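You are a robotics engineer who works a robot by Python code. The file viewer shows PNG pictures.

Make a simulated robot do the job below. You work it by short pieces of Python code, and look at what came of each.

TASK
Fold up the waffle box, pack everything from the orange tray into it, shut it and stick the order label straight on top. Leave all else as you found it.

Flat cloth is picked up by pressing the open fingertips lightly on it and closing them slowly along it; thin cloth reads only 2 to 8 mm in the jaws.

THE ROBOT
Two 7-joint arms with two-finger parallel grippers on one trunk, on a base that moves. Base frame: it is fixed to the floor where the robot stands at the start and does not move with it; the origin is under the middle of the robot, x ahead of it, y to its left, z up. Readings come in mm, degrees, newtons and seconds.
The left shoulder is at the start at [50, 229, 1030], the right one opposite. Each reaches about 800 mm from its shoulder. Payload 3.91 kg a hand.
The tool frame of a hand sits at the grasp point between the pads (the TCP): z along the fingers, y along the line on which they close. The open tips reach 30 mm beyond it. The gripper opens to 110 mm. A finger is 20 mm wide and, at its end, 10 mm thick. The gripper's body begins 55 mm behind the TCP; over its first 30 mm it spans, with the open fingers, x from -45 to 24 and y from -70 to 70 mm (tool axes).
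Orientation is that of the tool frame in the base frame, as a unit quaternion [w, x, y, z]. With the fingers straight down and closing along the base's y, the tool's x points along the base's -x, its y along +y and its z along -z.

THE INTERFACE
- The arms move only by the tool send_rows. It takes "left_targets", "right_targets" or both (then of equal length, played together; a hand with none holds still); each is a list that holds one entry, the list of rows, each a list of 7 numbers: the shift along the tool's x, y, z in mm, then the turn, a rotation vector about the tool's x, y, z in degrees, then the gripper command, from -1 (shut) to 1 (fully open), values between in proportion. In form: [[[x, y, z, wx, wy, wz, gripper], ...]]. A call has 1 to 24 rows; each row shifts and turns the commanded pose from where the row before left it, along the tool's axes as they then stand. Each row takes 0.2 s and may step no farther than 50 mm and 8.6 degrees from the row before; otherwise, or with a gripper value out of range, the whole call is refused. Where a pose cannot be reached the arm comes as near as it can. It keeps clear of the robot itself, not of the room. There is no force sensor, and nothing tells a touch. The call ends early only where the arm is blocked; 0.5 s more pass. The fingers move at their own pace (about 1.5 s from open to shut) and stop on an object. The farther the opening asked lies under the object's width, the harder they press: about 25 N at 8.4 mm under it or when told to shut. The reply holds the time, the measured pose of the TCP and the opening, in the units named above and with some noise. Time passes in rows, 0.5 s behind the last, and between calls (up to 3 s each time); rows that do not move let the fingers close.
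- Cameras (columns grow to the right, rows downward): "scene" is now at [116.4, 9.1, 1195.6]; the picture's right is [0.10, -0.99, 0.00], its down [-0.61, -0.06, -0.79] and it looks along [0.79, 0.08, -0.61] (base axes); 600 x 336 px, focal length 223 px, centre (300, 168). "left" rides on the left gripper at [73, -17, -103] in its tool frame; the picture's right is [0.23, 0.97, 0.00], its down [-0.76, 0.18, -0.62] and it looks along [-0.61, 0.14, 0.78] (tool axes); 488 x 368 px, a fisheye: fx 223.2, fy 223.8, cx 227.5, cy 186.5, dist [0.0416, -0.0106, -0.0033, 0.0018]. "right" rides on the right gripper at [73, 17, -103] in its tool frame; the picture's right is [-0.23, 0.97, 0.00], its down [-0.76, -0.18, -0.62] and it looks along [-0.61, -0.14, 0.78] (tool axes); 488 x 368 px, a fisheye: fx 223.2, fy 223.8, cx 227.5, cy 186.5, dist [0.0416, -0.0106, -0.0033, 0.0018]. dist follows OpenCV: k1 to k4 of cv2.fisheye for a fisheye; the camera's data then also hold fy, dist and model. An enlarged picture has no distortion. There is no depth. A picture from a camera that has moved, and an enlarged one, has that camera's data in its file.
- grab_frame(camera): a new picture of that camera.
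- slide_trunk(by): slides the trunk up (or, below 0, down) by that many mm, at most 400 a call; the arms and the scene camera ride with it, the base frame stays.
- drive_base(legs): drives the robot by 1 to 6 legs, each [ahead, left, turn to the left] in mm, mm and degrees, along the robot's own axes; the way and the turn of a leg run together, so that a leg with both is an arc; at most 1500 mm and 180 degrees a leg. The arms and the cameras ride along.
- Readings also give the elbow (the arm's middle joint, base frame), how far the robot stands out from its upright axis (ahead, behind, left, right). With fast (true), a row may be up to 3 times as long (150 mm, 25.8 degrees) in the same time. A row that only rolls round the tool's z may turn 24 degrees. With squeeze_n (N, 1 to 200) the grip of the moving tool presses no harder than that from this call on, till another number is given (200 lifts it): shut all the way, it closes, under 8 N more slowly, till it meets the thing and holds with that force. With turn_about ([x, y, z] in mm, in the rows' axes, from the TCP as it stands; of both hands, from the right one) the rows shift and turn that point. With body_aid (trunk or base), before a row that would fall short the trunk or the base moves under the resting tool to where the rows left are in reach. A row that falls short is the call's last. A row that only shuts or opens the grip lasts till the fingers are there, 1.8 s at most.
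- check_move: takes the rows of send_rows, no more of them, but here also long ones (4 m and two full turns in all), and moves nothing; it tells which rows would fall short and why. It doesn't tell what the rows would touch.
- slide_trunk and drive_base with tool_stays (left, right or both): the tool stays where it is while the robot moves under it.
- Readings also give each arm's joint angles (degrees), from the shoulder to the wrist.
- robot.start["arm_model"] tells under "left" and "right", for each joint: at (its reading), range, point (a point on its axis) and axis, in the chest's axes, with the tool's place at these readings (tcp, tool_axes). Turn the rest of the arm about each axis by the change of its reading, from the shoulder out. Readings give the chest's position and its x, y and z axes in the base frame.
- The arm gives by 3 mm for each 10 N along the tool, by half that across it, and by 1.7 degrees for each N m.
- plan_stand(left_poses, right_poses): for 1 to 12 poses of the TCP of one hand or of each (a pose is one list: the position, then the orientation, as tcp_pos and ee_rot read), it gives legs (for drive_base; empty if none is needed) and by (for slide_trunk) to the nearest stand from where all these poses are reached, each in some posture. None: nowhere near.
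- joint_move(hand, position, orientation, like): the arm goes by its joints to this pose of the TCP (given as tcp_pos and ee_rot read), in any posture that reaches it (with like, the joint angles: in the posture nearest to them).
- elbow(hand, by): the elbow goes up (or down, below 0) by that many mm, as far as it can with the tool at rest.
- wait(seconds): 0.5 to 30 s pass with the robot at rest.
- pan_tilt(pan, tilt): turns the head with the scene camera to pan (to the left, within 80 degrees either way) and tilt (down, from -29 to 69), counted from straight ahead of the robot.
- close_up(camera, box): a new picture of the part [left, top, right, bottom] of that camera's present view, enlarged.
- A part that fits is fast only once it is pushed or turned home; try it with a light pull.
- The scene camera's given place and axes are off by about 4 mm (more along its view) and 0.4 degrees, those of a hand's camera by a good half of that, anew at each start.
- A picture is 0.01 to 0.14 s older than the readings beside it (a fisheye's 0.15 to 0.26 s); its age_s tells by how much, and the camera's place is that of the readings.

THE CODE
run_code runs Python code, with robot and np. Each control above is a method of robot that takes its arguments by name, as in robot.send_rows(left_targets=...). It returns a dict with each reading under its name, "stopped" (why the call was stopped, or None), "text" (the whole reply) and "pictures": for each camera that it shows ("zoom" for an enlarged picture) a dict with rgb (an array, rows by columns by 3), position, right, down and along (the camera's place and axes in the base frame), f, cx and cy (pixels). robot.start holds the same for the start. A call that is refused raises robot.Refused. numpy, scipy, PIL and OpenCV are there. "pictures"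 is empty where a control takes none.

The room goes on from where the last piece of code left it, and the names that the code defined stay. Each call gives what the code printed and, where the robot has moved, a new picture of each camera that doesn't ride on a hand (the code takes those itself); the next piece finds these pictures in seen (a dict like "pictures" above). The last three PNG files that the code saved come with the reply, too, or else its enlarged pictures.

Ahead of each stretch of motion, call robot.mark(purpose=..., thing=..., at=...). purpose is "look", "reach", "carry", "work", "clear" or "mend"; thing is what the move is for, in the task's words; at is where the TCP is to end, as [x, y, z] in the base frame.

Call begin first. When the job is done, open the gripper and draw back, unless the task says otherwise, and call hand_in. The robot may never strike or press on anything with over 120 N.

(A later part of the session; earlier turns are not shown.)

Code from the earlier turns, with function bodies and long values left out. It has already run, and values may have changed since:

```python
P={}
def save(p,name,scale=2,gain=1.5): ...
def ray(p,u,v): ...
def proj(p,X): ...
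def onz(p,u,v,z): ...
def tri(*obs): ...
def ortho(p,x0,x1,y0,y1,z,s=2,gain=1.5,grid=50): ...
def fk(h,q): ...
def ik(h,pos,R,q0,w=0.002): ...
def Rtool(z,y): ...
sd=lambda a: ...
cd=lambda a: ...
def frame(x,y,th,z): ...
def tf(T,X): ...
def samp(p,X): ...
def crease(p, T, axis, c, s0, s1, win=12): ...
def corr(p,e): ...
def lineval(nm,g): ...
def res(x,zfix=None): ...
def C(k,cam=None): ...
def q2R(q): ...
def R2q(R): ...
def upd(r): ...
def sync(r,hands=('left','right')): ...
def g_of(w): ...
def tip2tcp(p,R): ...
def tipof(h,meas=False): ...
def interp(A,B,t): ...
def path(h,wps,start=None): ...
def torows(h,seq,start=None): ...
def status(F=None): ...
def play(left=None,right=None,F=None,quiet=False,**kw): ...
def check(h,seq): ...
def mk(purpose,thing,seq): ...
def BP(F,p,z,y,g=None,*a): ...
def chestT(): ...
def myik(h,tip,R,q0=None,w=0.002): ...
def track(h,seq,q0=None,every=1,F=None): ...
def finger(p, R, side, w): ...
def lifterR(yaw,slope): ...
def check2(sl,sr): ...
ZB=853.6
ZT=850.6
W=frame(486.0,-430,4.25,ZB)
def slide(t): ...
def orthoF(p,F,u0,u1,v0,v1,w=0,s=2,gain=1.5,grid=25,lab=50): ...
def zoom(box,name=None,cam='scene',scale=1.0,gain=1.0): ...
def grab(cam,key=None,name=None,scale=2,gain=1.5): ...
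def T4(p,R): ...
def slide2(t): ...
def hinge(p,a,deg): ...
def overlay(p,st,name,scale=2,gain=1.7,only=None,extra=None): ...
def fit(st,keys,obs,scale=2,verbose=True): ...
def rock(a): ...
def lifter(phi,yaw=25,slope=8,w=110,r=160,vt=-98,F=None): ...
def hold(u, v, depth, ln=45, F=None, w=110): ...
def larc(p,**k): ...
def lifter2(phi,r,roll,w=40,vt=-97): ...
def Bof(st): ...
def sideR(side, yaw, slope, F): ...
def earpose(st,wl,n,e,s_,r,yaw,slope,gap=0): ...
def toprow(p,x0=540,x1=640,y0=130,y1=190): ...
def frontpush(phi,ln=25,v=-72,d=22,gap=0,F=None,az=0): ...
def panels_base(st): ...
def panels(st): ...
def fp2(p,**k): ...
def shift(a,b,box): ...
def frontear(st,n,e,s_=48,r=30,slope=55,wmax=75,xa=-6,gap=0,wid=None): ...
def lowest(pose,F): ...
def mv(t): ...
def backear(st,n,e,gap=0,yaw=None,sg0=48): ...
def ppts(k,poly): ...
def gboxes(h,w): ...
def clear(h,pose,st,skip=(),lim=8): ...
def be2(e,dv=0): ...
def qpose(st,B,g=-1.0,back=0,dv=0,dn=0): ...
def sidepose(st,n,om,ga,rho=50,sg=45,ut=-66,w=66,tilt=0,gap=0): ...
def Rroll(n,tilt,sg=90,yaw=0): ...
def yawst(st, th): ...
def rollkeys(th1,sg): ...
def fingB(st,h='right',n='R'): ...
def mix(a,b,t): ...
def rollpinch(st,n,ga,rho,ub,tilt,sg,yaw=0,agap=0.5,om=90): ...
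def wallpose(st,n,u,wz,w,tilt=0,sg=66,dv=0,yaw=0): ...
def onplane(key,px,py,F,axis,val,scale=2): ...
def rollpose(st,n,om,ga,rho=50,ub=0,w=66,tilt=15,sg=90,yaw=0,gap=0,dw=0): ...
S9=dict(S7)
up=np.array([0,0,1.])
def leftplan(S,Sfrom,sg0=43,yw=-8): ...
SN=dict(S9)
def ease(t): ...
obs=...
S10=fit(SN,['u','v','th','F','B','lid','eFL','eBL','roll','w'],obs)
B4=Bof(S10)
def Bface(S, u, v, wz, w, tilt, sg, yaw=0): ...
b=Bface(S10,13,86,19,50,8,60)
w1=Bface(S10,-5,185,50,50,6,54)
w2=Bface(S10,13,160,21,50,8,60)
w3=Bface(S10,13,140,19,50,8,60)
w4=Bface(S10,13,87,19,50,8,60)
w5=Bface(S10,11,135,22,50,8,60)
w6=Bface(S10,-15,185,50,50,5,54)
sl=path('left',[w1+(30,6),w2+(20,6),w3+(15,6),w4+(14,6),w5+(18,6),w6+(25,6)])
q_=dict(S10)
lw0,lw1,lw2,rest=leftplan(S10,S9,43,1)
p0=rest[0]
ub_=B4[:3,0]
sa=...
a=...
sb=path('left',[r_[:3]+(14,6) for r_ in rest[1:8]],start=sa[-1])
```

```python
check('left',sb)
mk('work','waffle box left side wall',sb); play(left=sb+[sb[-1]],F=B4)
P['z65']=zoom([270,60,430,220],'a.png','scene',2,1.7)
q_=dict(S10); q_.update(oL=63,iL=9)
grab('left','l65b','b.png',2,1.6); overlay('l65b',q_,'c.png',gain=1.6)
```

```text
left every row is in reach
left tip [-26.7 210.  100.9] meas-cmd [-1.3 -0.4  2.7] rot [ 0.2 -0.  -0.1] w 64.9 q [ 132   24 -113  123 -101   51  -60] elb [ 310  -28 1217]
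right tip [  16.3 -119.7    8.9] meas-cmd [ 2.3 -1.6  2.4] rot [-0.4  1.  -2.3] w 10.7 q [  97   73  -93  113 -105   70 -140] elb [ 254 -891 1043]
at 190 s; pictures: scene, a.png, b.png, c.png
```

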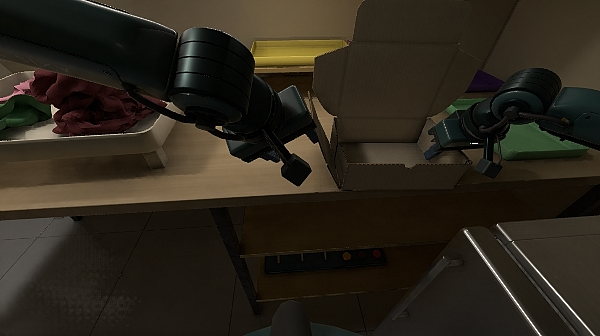

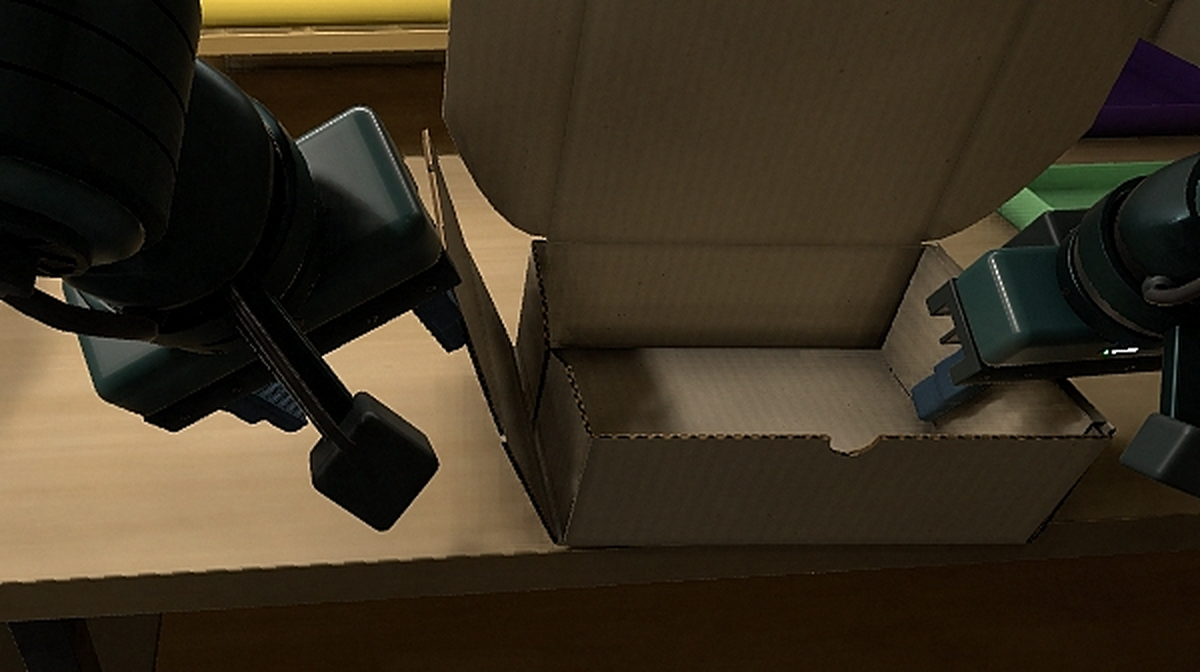

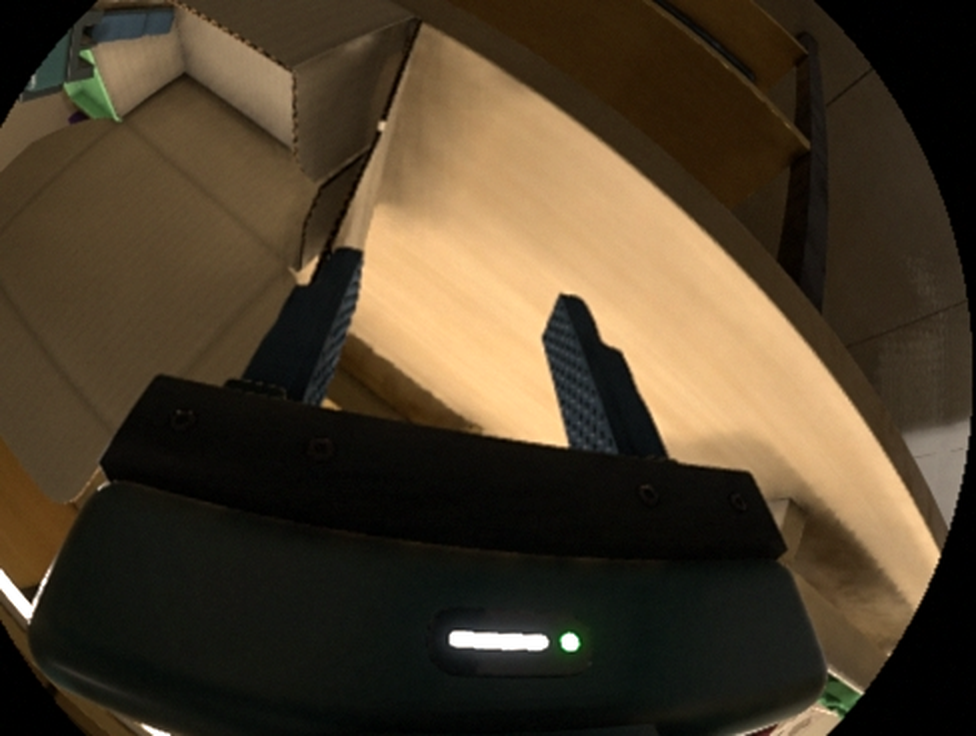

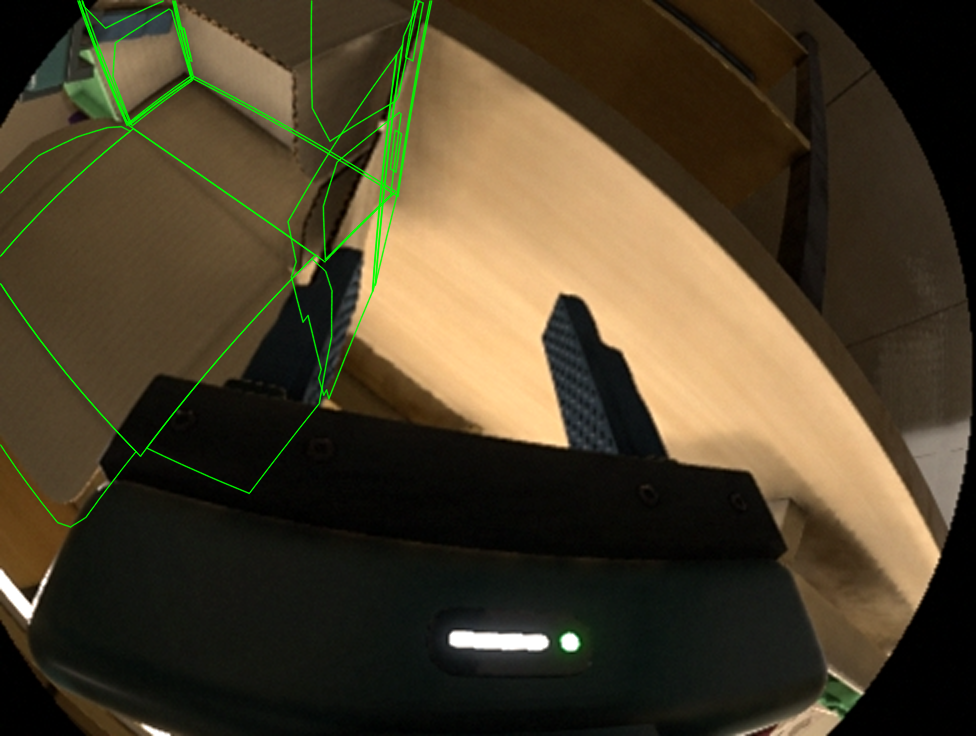

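```python
obs=[('z65','base',(-81.4,118.2),(559,545)),('z65','F',(-154,115.3),(593,437)),('z65','F',(-154,-115.3),(1112,434)),('z65','F',(-154,10),(830,437)),('z65','B',(154,115),(534,241)),('z65','B',(154,-115),(924,242)),('z65','oL',(-82,191.8),(503,442)),('z65','base',(-81.4,-118.2),(1029,543)),('z65','iL',(76,269),(426,131)),('z65','fL',(225,170.5),(444,117)),
('l65b','base',(-81.4,118.2),(420,21)),('l65b','oL',(-82,191.8),(381,124)),('l65b','F',(-154,115.3),(293,70)),('l65b','B',(154,115),(297,270)),('l65b','B',(154,-115),(122,122)),('l65b','eFL',(-137,191.5),(318,184))]
q_=dict(S10); q_.update(oL=66,iL=9,th=-2,u=73)
S11=fit(q_,['u','v','th','F','B','oL','iL','roll','w'],obs)
overlay('l65b',S11,'b.png',gain=1.6)
P['zl65']=zoom([120,90,220,190],'a.png','left',2,2.5)
Ts,_=panels(S11); p,R=tipof('left',True); Ti=np.linalg.inv(Ts['iL'])
for x in (-10,10):
  for y,l in [(42.5,0),(42.5,30),(48.5,30),(48.5,60)]: print(x,y,l,np.round(tf(Ti,p+R@np.array([x,-y,-l]))-np.array([0,198.4,-3]),1))
```

```text
{'u': 74.3, 'v': -151.3, 'th': -1.6, 'F': 85.9, 'B': 88.4, 'oL': 61.2, 'iL': 8.4, 'roll': 2.1, 'w': 3.8} res [1.2 1.5 0.8 2.3 0.9 3.3 1.9 2.3 0.1 1.2 2.3 2.  2.4 5.7 1.2 2.2]
-10 42.5 0 [-50.1  50.5  -3.6]
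-10 42.5 30 [-67.1  75.   -5.6]
-10 48.5 30 [-66.6  75.9   0.3]
-10 48.5 60 [-83.6 100.5  -1.7]
10 42.5 0 [-66.4  39.4  -0.3]
10 42.5 30 [-83.5  64.   -2.3]
10 48.5 30 [-82.9  64.9   3.6]
10 48.5 60 [-100.    89.5    1.6]
at 190 s; pictures: b.png, a.png
```

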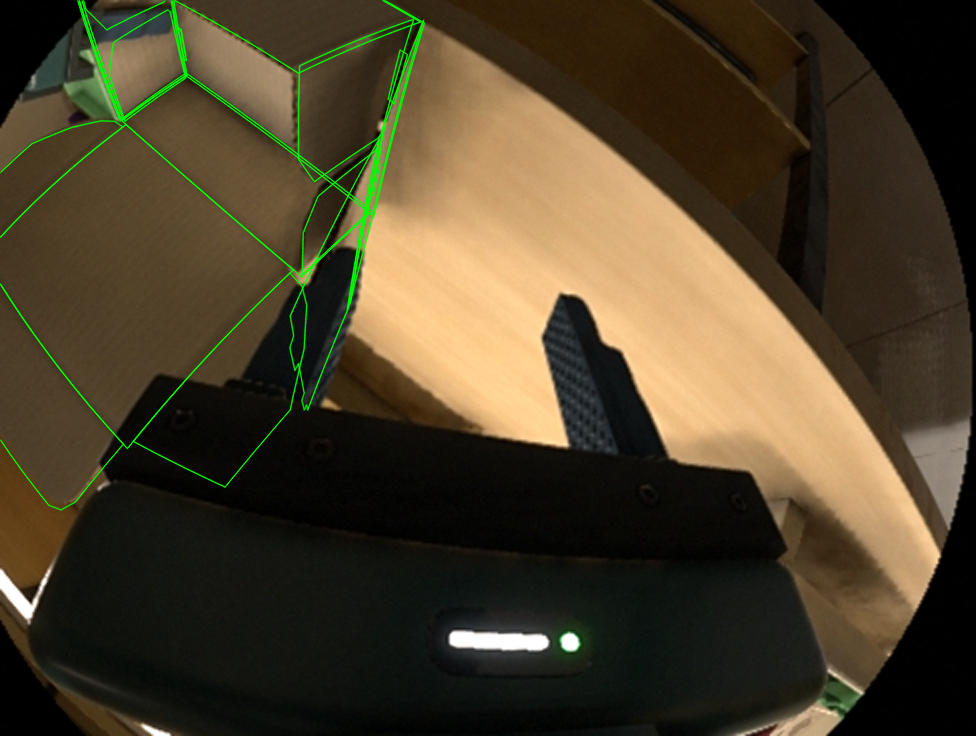

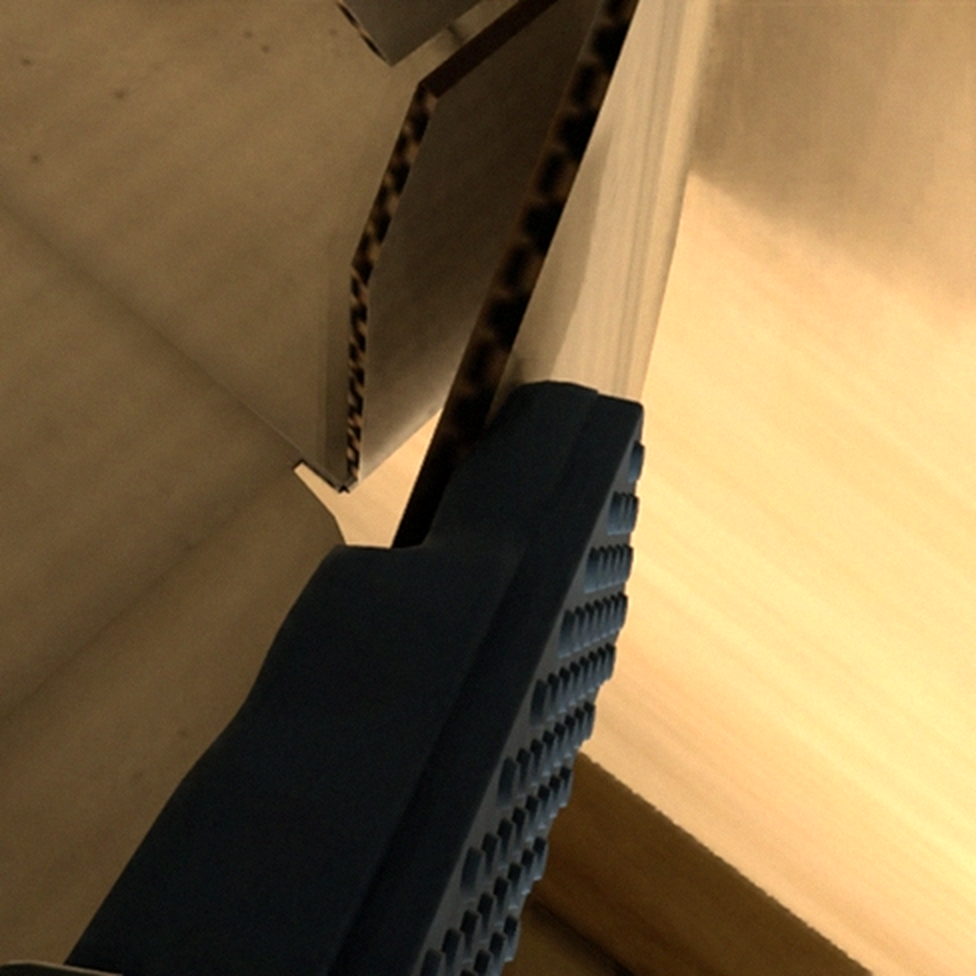

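```python
K=[(64,9,48,-38,37,58,-4),(70,10,50,-34,36,59,-4),(76,11,50,-16,31,60,-2),(83,13,50,2,24,60,-1),(90,18,50,6,18,60,0),(90,32,50,7,16,60,0),(90,48,50,8,14,60,0)]
sl=path('left',[rollpose(S10,'L',om,ga,rho,ub,66,t,sg,y)+(12,5) for om,ga,rho,ub,t,sg,y in K]); print(len(sl)); check('left',sl)
mk('work','waffle box left side wall',sl); play(left=sl[:7]+[sl[6]],F=B4)
P['z66']=zoom([270,60,430,220],'a.png','scene',2,1.7)
grab('left','l66','b.png',2,1.6)
```

```text
16
left every row is in reach
left tip [-16.1 181.2 108.3] meas-cmd [-1.2  1.1  1.9] rot [-0.1  0.3 -0.3] w 65.5 q [ 130   22 -112  117  -98   45  -65] elb [ 320  -34 1214]
right tip [  16.1 -116.2    9.7] meas-cmd [2.  1.9 3.2] rot [ 0.3  0.7 -0.4] w 9.8 q [  96   74  -93  113 -105   68 -142] elb [ 252 -891 1040]
at 192 s; pictures: scene, a.png, b.png
```

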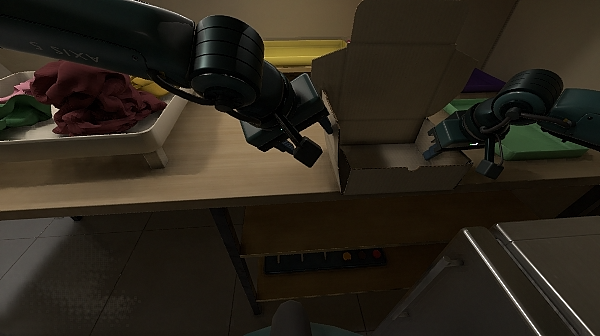

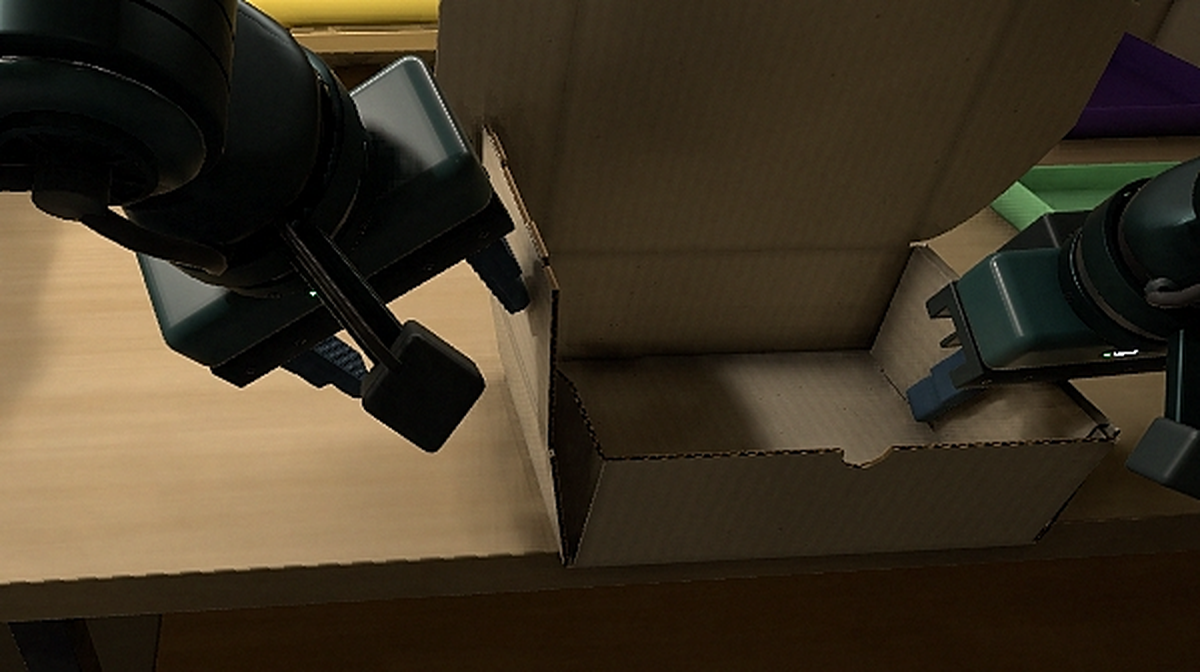

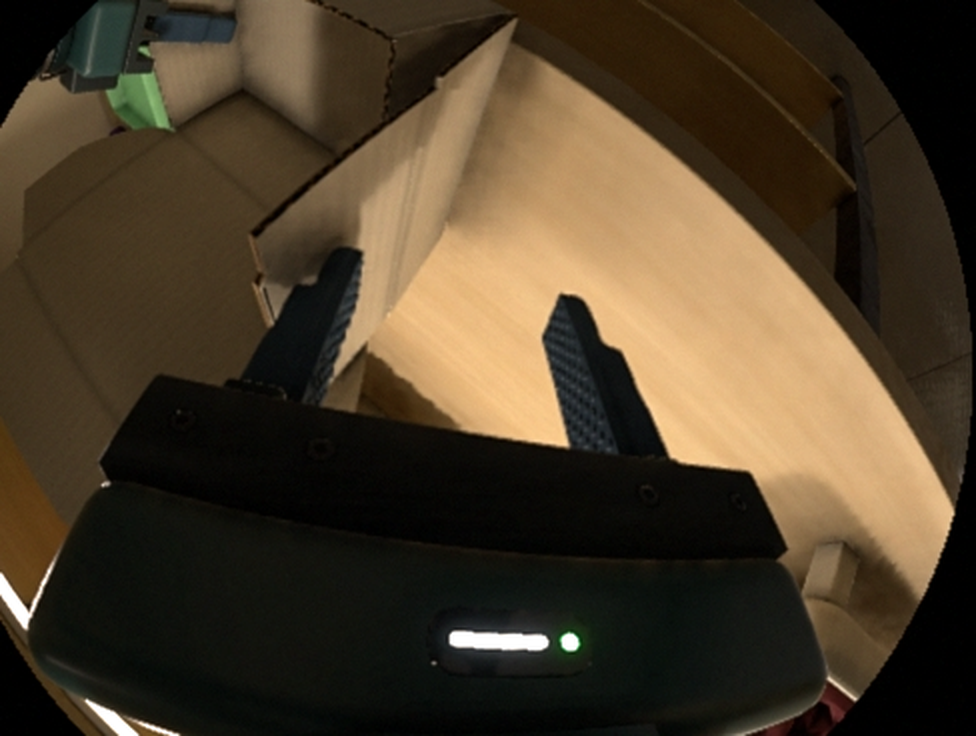

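```python
K=[(90,62,51,9,13,60,0),(90,76,52,10,13,60,0),(90,88,52,10,13,60,0)]
s2=path('left',[rollpose(S10,'L',om,ga,rho,ub,66,t,sg,y)+(12,5) for om,ga,rho,ub,t,sg,y in K],start=sl[-1])
sq=sl[7:]+s2; print(len(sq))
mk('work','waffle box left inner wall',sq); play(left=sq+[sq[-1]],F=B4)
P['z67']=zoom([270,60,480,220],'a.png','scene',2,1.7)
q_=dict(S10); q_.update(oL=90,iL=85)
grab('left','l67','b.png',2,1.6); overlay('l67',q_,'c.png',gain=1.6)
```

```text
14
left tip [ 8.6 97.3 78.6] meas-cmd [-1.4 -1.6  1.1] rot [-0.1 -0.3 -0.1] w 65.8 q [ 127   -4 -112   90  -85   59  -77] elb [ 352 -176 1207]
right tip [  16.  -116.3    9.4] meas-cmd [1.9 1.8 2.9] rot [-0.4  0.9 -0.4] w 9.4 q [  97   73  -93  113 -105   69 -142] elb [ 253 -893 1038]
at 196 s; pictures: scene, a.png, b.png, c.png
```

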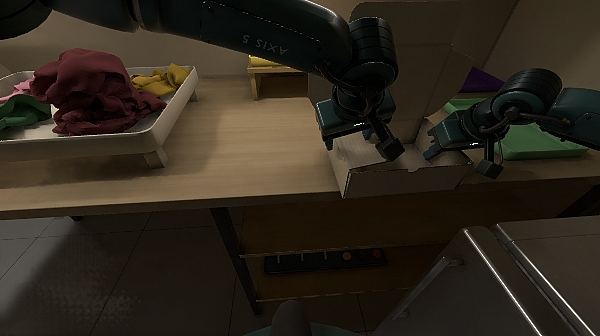

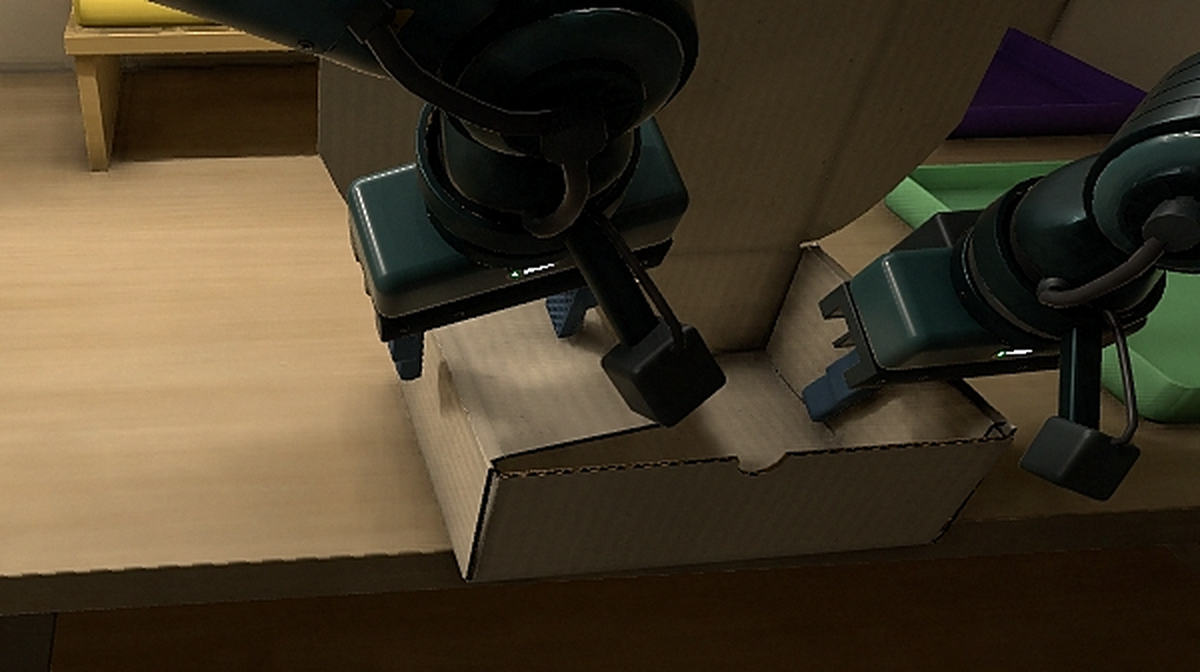

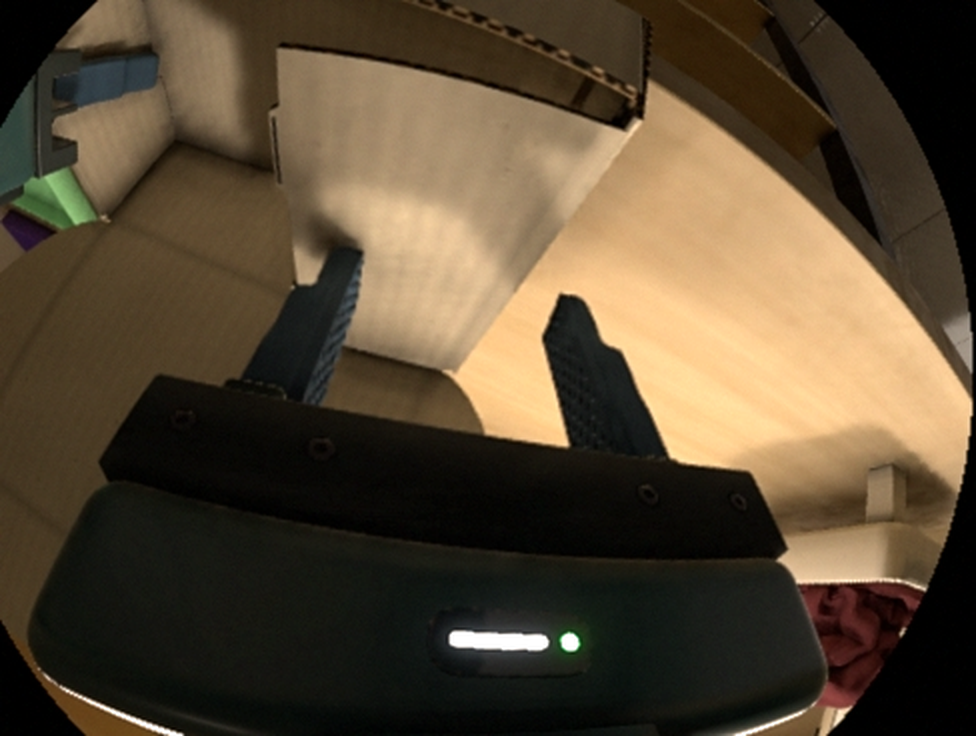

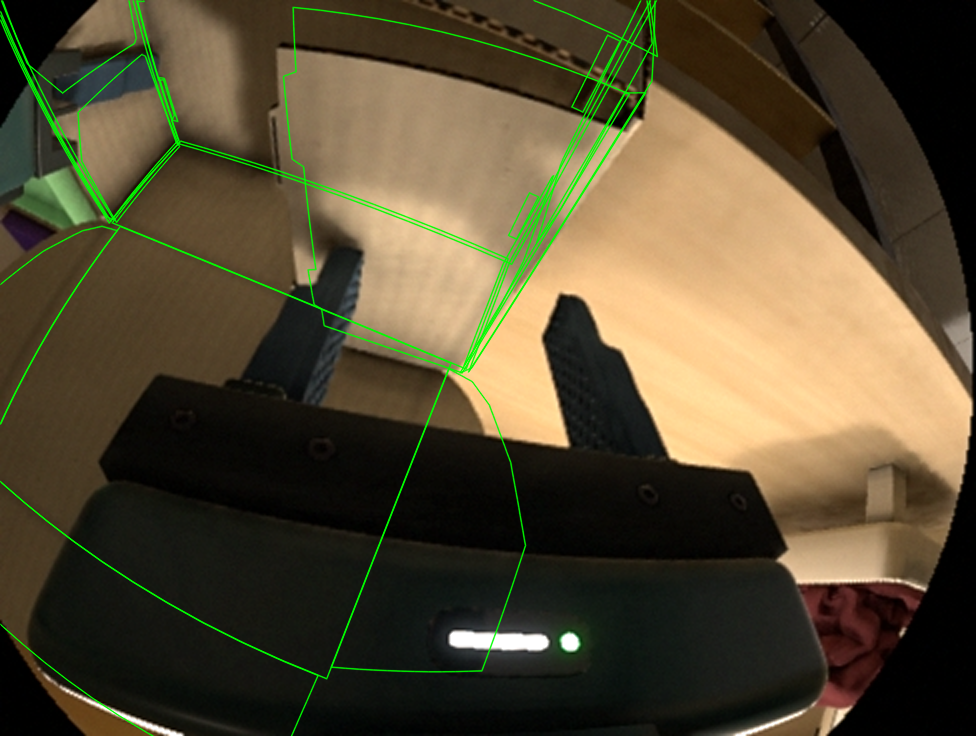

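```python
obs=[('z67','base',(-81.4,118.2),(467,580)),('z67','F',(-154,115.3),(499,475)),('z67','F',(-154,-115.3),(1013,433)),('z67','F',(-154,10),(738,458)),('z67','B',(154,-115),(804,243)),('z67','oL',(-82,191.8),(492,467)),('z67','base',(-81.4,-118.2),(935,541)),('z67','fL',(225,170.5),(318,152)),
('l67','iL',(-76,269,-3),(278,47)),('l67','iL',(-78.5,198.4,-3),(622,128)),('l67','oL',(82,191.8,-1.5),(456,371)),('l67','B',(154,-115),(107,221)),('l67','base',(81.4,-110),(176,140)),('l67','F',(-154,115.3),(637,94))]
S12=fit(q_,['u','v','th','F','B','oL','iL','w'],obs)
overlay('l67',S12,'b.png',gain=1.6)
Ts,_=panels(S12); p,R=tipof('left',True); fb=p+R@np.array([0,-38,0]); print('B tip centre box',tf(np.linalg.inv(Ts['base']),fb),' on panel',tf(np.linalg.inv(Ts['iL']),fb))
status(Bof(S12))
```

```text
{'u': 64.0, 'v': -149.7, 'th': 1.9, 'F': 86.6, 'B': 86.2, 'oL': 90.3, 'iL': 80.0, 'w': -0.5} res [1.5 0.6 1.8 0.8 3.2 2.4 1.5 2.3 0.7 1.9 1.7 0.9 3.3 1.9]
B tip centre box [ 2.1  62.26 87.71]  on panel [  2.1  250.73  -3.28]
left tip [ 0.7 99.2 79.1] meas-cmd [-1.3 -1.7  1.1] rot [-0.1 -0.3 -0.1] w 65.8 q [ 127   -4 -112   90  -85   59  -77] elb [ 352 -176 1207]
right tip [  17.  -113.9    9.9] meas-cmd [1.8 1.8 2.9] rot [-0.4  0.9 -0.4] w 9.4 q [  97   73  -93  113 -105   69 -142] elb [ 253 -893 1038]
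at 196 s; pictures: b.png
```

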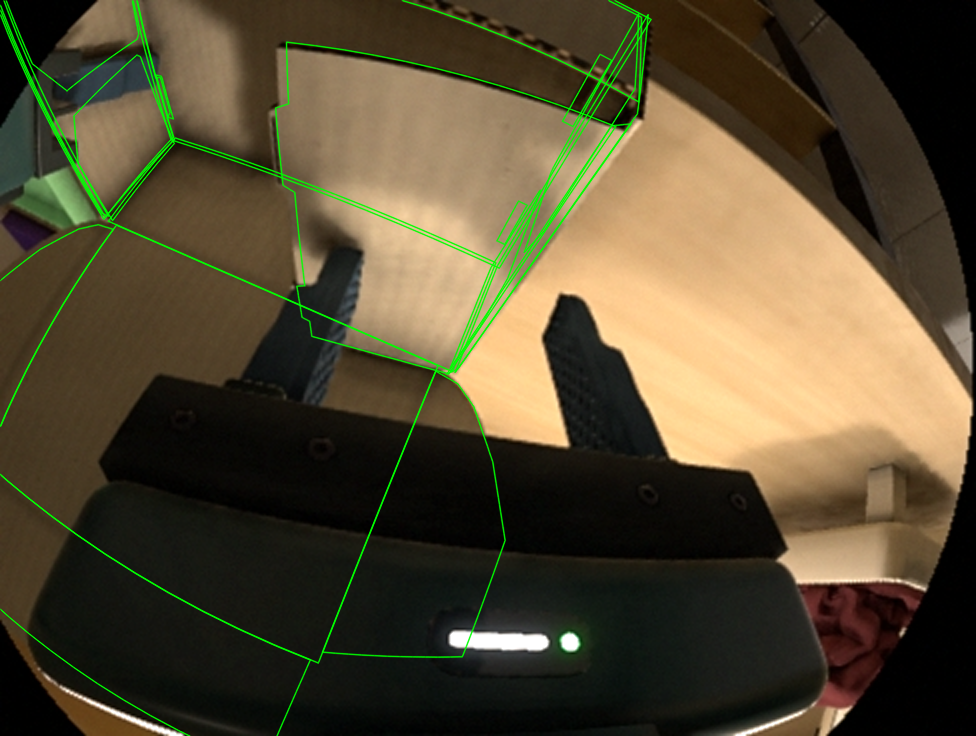

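```python
S13=dict(S12); S13.update(w=0,th=2.4,u=63,oL=90); B5=Bof(S13)
wps=[]
for ga,rho,t in [(98,52,13),(110,53,11),(122,54,8),(134,56,4),(146,58,0)]:
    pz,w,a=rollpinch(S13,'L',ga,rho,3,t,60,0,agap=0.5+(146-ga)*0.05); print(ga,round(w,1),np.round(a,1),np.round(tf(np.linalg.inv(B5),pz[0]),1))
for ga,rho,t,w in [(88,52,13,66),(98,52,13,62.5),(110,53,11,59),(122,54,8,55.5),(134,56,4,50),(146,58,0,43)]:
    wps.append(rollpose(S13,'L',90,ga,rho,3,w,t,60,0)+(13,5))
for dv,wz,w,t in [(-12,19,38,-2),(-9.5,16,33,-3),(-6.5,16,27,-1.5),(-4,17,22,.5),(-1.5,18,17,2),(0.5,19,12,3),(1,19.5,7,3),(1,19.5,0,2),(1,19,0,0)]:
    wps.append(wallpose(S13,'L',3,wz,w,t,60,dv+0.5,0)+(13,5))
sq=path('left',wps); print(len(sq),[round((s[2]+1)*55,1) for s in sq]); check('left',sq)
for s in sq: print(np.round(tf(np.linalg.inv(B5),s[0]),1),end=' ')
```

```text
98 60.2 [  3.  124.1  62.4] [ 3.  94.8 69.2]
110 59.6 [  3.  123.5  53.3] [ 3.  94.3 59. ]
122 56.4 [  3.  122.9  45.4] [ 3.  95.  49.3]
134 51.5 [  3.  122.3  38. ] [ 3.  96.6 39.8]
146 44.2 [  3.  121.7  30.7] [ 3.  99.6 30.7]
15 [66.0, 62.5, 59.0, 55.5, 50.0, 43.0, 38.0, 33.0, 27.0, 22.0, 17.0, 12.0, 7.0, 0.0, 0.0]
left every row is in reach
[ 3.  98.9 77.5] [ 3.  95.9 68.9] [ 3. 94. 59.] [ 3.  94.5 49.4] [ 3.  95.8 39.8] [ 3.  99.  30.7] [  3.  103.5  19. ] [  3. 106.  16.] [  3. 109.  16.] [  3.  111.5  17. ] [  3. 114.  18.] [  3. 116.  19.] [  3.  116.5  19.5] [  3.  116.5  19.5] [  3.  116.5  19. ]
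at 196 s; pictures: scene
```

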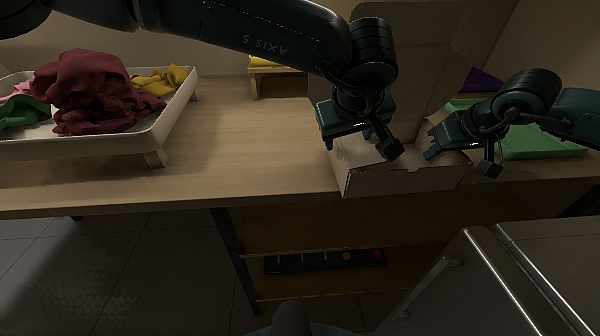

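```python
mk('work','waffle box left inner wall',sq); play(left=sq+[sq[-1]],F=B5)
P['zl68']=zoom([190,50,350,210],'a.png','left',2,2.5)
grab('right','r68','b.png',2,1.8)
P['z68']=zoom([320,100,480,220],'c.png','scene',2,2.0)
```

```text
left tip [  1.9 116.4  20.8] meas-cmd [-1.1 -0.1  1.8] rot [0.  0.1 0.4] w 8.7 q [ 123  -11 -118   86  -84   64  -82] elb [ 356 -210 1185]
right tip [  16.8 -112.4    9.1] meas-cmd [1.7 3.5 2.6] rot [-0.2  0.7 -0.5] w 9.5 q [  97   73  -93  113 -105   69 -142] elb [ 253 -893 1038]
at 199 s; pictures: scene, a.png, b.png, c.png
```

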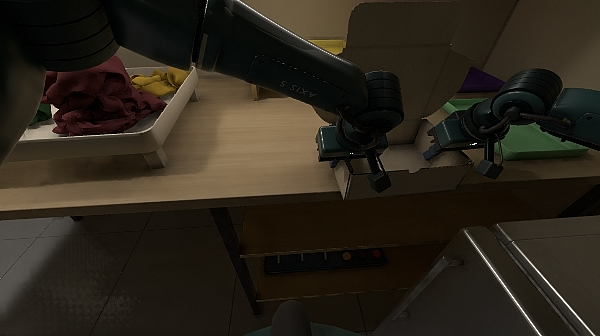

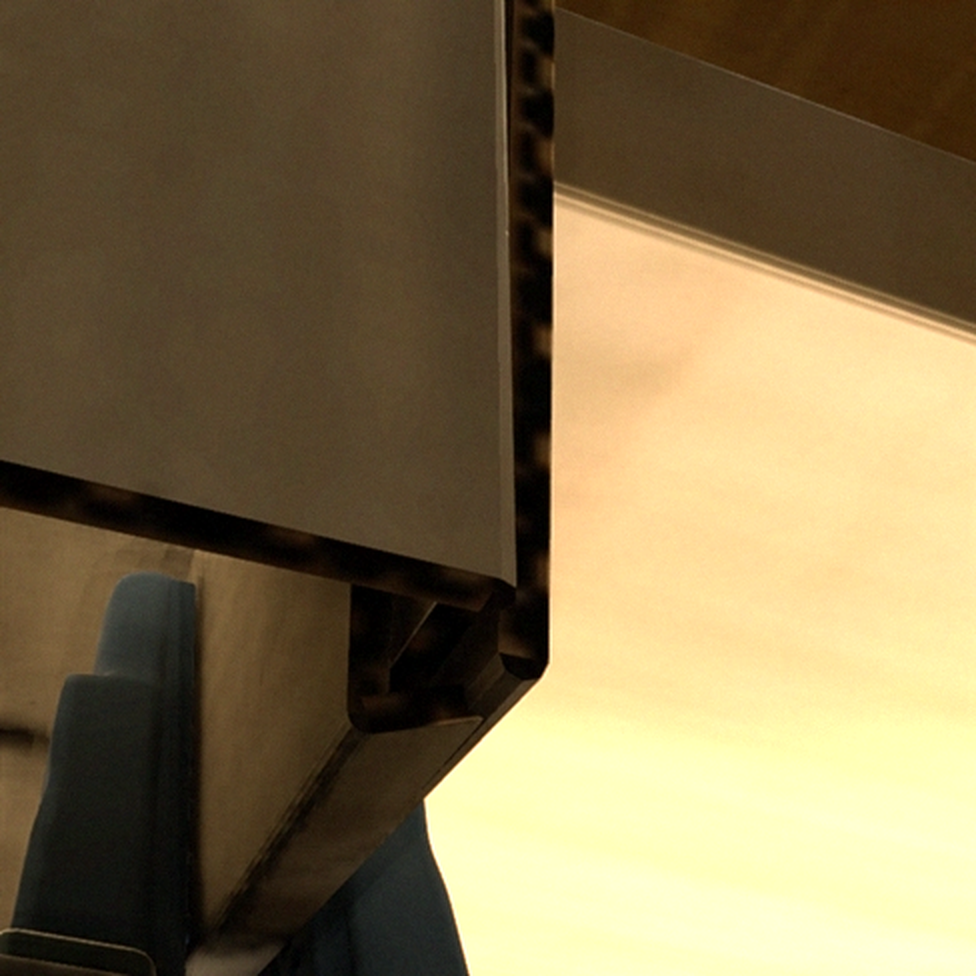

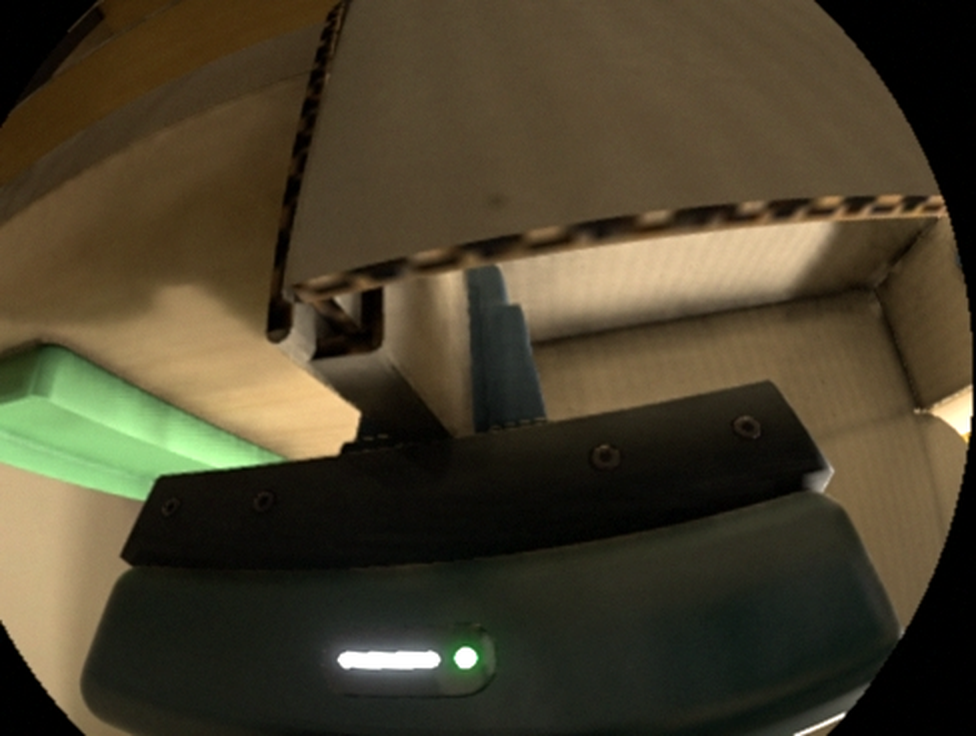

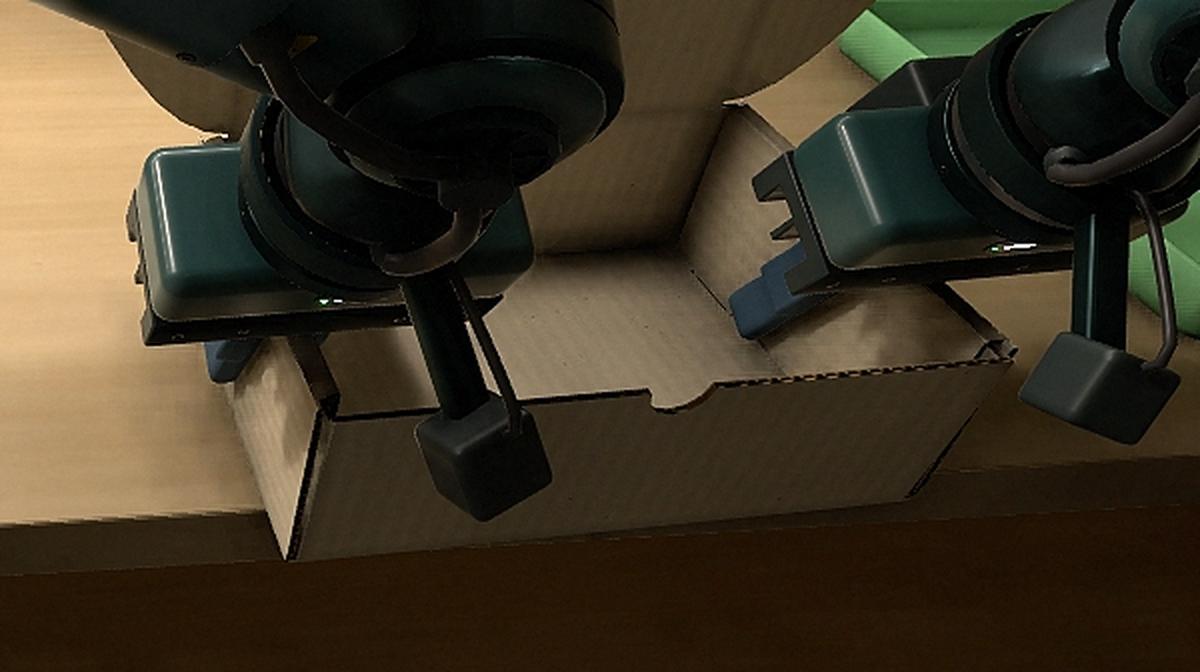

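```python
from PIL import Image
def show(key,name,scale=2,gain=1.5):
    a=np.clip(P[key]['rgb'].astype(float)*gain,0,255).astype(np.uint8)
    im=Image.fromarray(a); im=im.resize((int(im.width*scale),int(im.height*scale)),Image.LANCZOS); im.save(name)
show('s1','a.png'); show('z_tray1','b.png'); show('s0','c.png')
for k in ['s0','s1','z_tray0','z_tray1','zl_tray']: print(k,np.round(P[k]['position']),np.round(P[k]['along'],2),P[k]['f'])
```

```text
s0 [ 116.    9. 1196.] [ 0.79  0.08 -0.61] 222.6
s1 [  86.   72. 1207.] [ 0.53  0.68 -0.5 ] 222.6
z_tray0 [ 116.    9. 1196.] [ 0.79  0.08 -0.61] 747.8
z_tray1 [  86.   72. 1207.] [ 0.53  0.68 -0.5 ] 1027.2
zl_tray [ 438.  260. 1265.] [ 0.61  0.14 -0.78] 199.6
at 199 s; pictures: a.png, b.png, c.png
```

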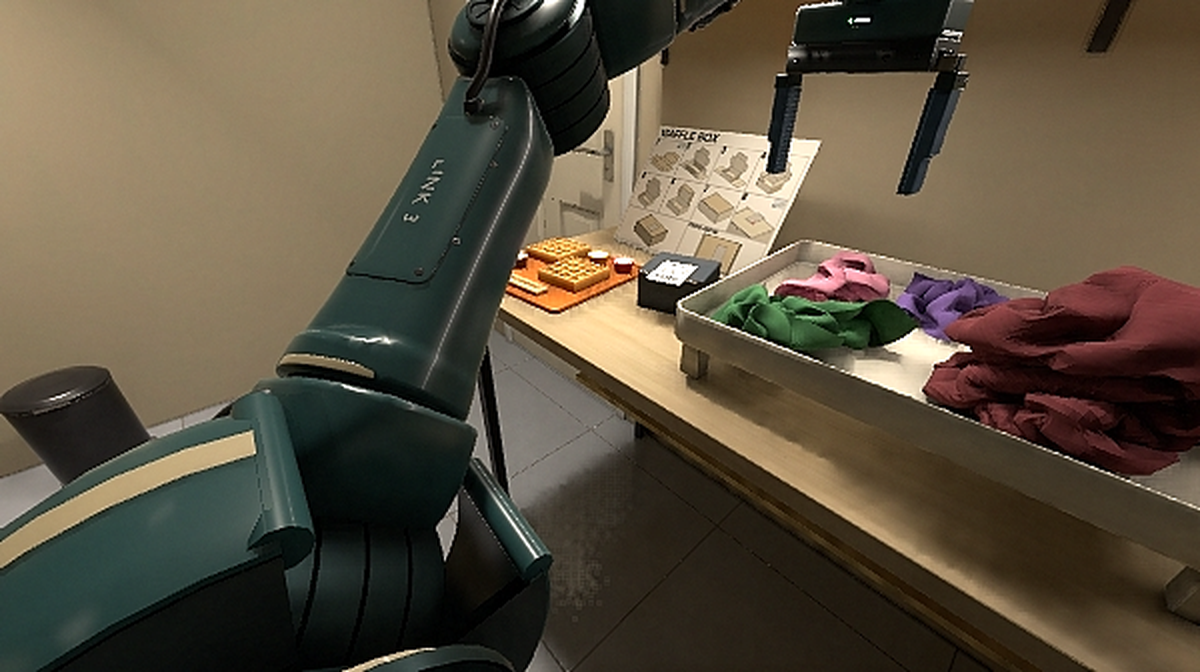

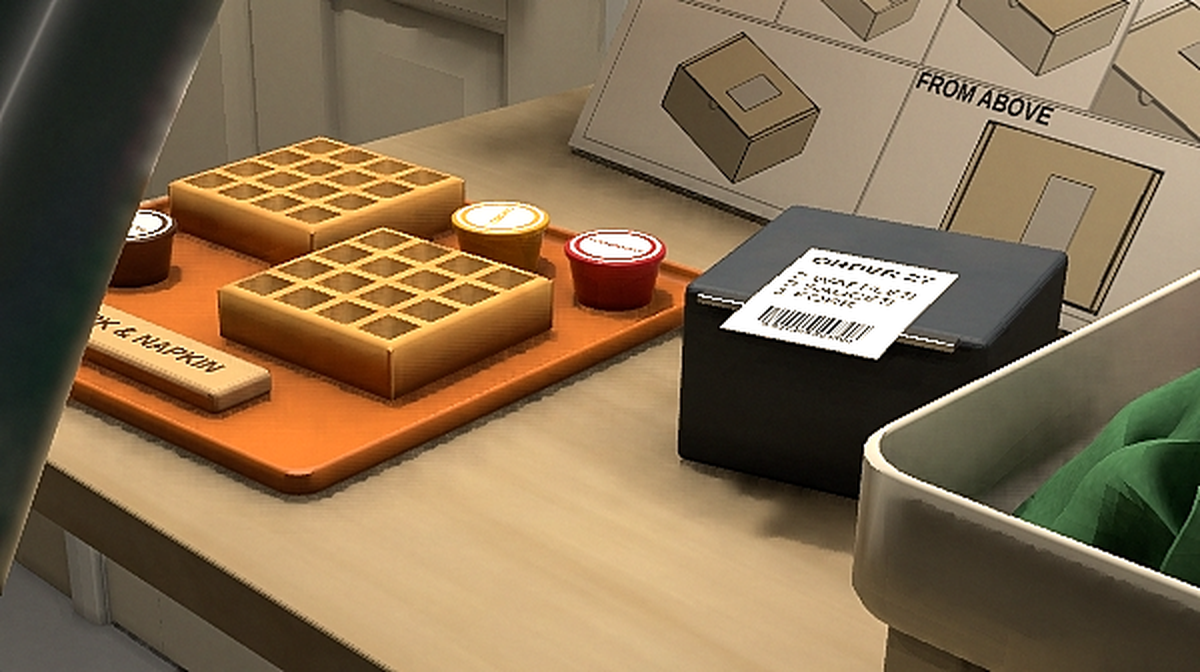

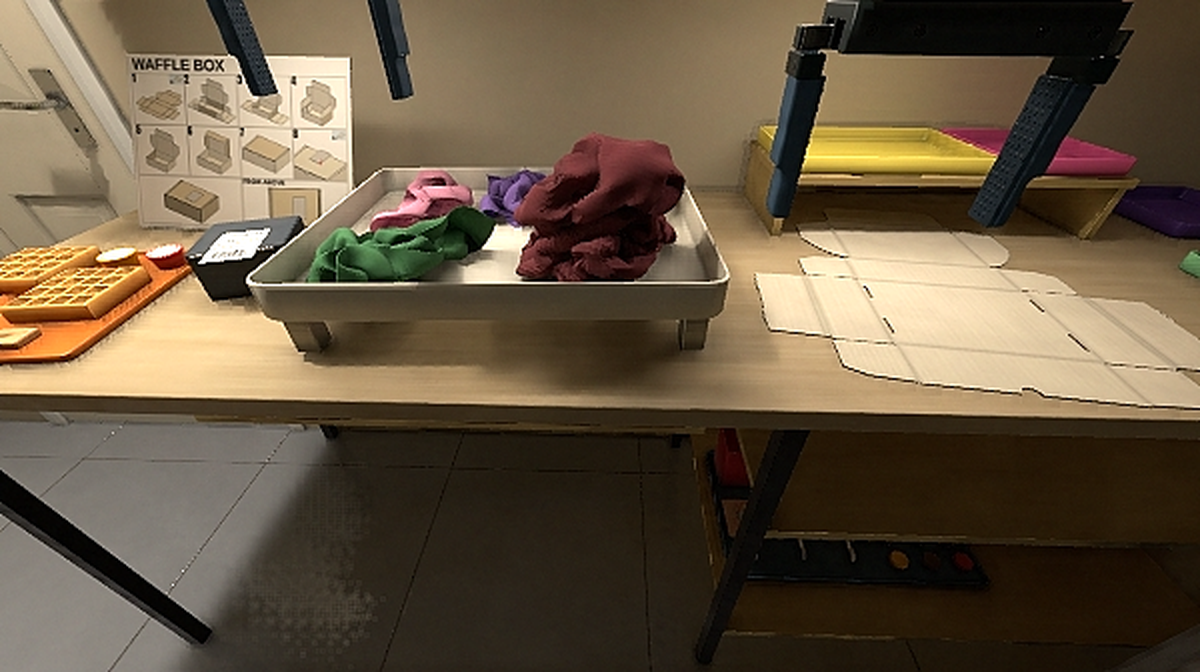

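```python
Wi=np.linalg.inv(W)
def wz(key,px,py,z,scale=2): return np.round(tf(Wi,onz(C(key),(px+.5)/scale-.5,(py+.5)/scale-.5,z)),0)
print('tray near right',wz('z_tray1',300,490,ZT),'tray right edge',wz('z_tray1',680,325,ZT),'tray front edge',wz('z_tray1',70,400,ZT))
print('printer front left bottom',wz('z_tray1',680,458,ZT),wz('z_tray1',858,497,ZT), wz('s0',212,300,ZT))
print('table edge',wz('z_tray1',48,458,ZT),wz('z_tray1',420,668,ZT),wz('s0',100,396,ZT),wz('s0',700,410,ZT))
print('bin leg',wz('s0',298,351,ZT),wz('s0',320,351,ZT),wz('s1',693,378,ZT))
print('bin rim near left',wz('s0',247,278,ZB+100),wz('s1',678,305,ZB+100),wz('z_tray1',865,450,ZB+100))
print(np.round(tf(Wi,tri((C('s0'),123.5,139),(C('s1'),339,152))[0] if isinstance(tri((C('s0'),123.5,139),(C('s1'),339,152)),tuple) else tri((C('s0'),123.5,139),(C('s1'),339,152)))))
print('label',[wz('z_tray1',*p_,917) for p_ in [(721,328),(879,360),(958,273),(811,248)]])
print('printer top',[wz('z_tray1',*p_,917) for p_ in [(686,287),(795,205),(1066,255),(985,348)]])
print('table left end',wz('z_tray1',420,130,ZT),wz('z_tray1',590,88,ZT))
print('waffle1',[wz('z_tray1',*p_,ZT+32) for p_ in [(219,292),(391,349),(553,277),(385,226)]])
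print('waffle2',[wz('z_tray1',*p_,ZT+32) for p_ in [(169,183),(312,233),(465,180),(322,137)]])
print('cups',[wz('z_tray1',*p_,ZT+35) for p_ in [(615,246),(500,216),(135,222)]])
print('pack',[wz('z_tray1',*p_,ZT+14) for p_ in [(218,395),(270,372),(105,305)]])
```

```text
Traceback (most recent call last):
  File "code127", line 3, in <module>
    print('tray near right',wz('z_tray1',300,490,ZT),'tray right edge',wz('z_tray1',680,325,ZT),'tray front edge',wz('z_tray1',70,400,ZT))
                            ~~^^^^^^^^^^^^^^^^^^^^^^
  File "code127", line 2, in wz
    def wz(key,px,py,z,scale=2): return np.round(tf(Wi,onz(C(key),(px+.5)/scale-.5,(py+.5)/scale-.5,z)),0)
                                                           ~^^^^^
  File "code15", line 5, in C
    return corr(p,CAL[cam or p.get('cam') or camof[k]])
                                             ~~~~~^^^
KeyError: 'z_tray1'
at 199 s; pictures: none, as the robot has not moved
```

```python
for k in ['s0','s1','z_tray0','z_tray1','z_sheet1']: P[k]['cam']='scene'
print('tray near right',wz('z_tray1',300,490,ZT),'tray right edge',wz('z_tray1',680,325,ZT),'tray front edge',wz('z_tray1',70,400,ZT))
print('printer front left bottom',wz('z_tray1',680,458,ZT),wz('z_tray1',858,497,ZT), wz('s0',212,300,ZT))
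print('table edge',wz('z_tray1',48,458,ZT),wz('z_tray1',420,668,ZT),wz('s0',100,396,ZT),wz('s0',700,410,ZT))
print('bin leg',wz('s0',298,351,ZT),wz('s0',320,351,ZT),wz('s1',693,378,ZT))
print('bin rim near left',wz('s0',247,278,ZB+100),wz('s1',678,305,ZB+100),wz('z_tray1',865,450,ZB+100))
print('label',[wz('z_tray1',*p_,917) for p_ in [(721,328),(879,360),(958,273),(811,248)]])
print('printer top',[wz('z_tray1',*p_,917) for p_ in [(686,287),(795,205),(1066,255),(985,348)]])
print('table left end',wz('z_tray1',420,130,ZT),wz('z_tray1',590,88,ZT))
print('waffle1',[wz('z_tray1',*p_,ZT+32) for p_ in [(219,292),(391,349),(553,277),(385,226)]])
print('waffle2',[wz('z_tray1',*p_,ZT+32) for p_ in [(169,183),(312,233),(465,180),(322,137)]])
print('cups',[wz('z_tray1',*p_,ZT+35) for p_ in [(615,246),(500,216),(135,222)]])
print('pack',[wz('z_tray1',*p_,ZT+14) for p_ in [(218,395),(270,372),(105,305)]])
show('z_sheet1','a.png',2,1.4)
```

```text
tray near right [  59. 1118.   -3.] tray right edge [ 291. 1136.   -3.] tray front edge [  38. 1251.   -3.]
printer front left bottom [ 189. 1039.   -3.] [215. 969.  -3.] [ 194. 1045.   -3.]
table edge [   1. 1208.   -3.] [  8. 986.  -3.] [   0. 1026.   -3.] [  0. 374.  -3.]
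bin leg [ 84. 855.  -3.] [ 85. 828.  -3.] [ 80. 829.  -3.]
bin rim near left [ 83. 869. 100.] [ 75. 863. 100.] [ 75. 863. 100.]
label [array([ 180., 1013.,   63.]), array([200., 954.,  63.]), array([293., 989.,  63.]), array([ 271., 1047.,   63.])]
printer top [array([ 201., 1051.,   63.]), array([ 307., 1086.,   63.]), array([342., 972.,  63.]), array([238., 935.,  63.])]
table left end [ 397. 1446.   -3.] [ 533. 1443.   -3.]
waffle1 [array([ 111., 1243.,   29.]), array([ 127., 1144.,   29.]), array([ 232., 1159.,   29.]), array([ 219., 1260.,   29.])]
waffle2 [array([ 179., 1381.,   29.]), array([ 187., 1275.,   29.]), array([ 292., 1286.,   29.]), array([ 282., 1390.,   29.])]
cups [array([ 274., 1163.,   32.]), array([ 263., 1228.,   32.]), array([ 130., 1336.,   32.])]
pack [array([  70., 1187.,   11.]), array([ 100., 1192.,   11.]), array([  90., 1303.,   11.])]
at 199 s; pictures: a.png
```

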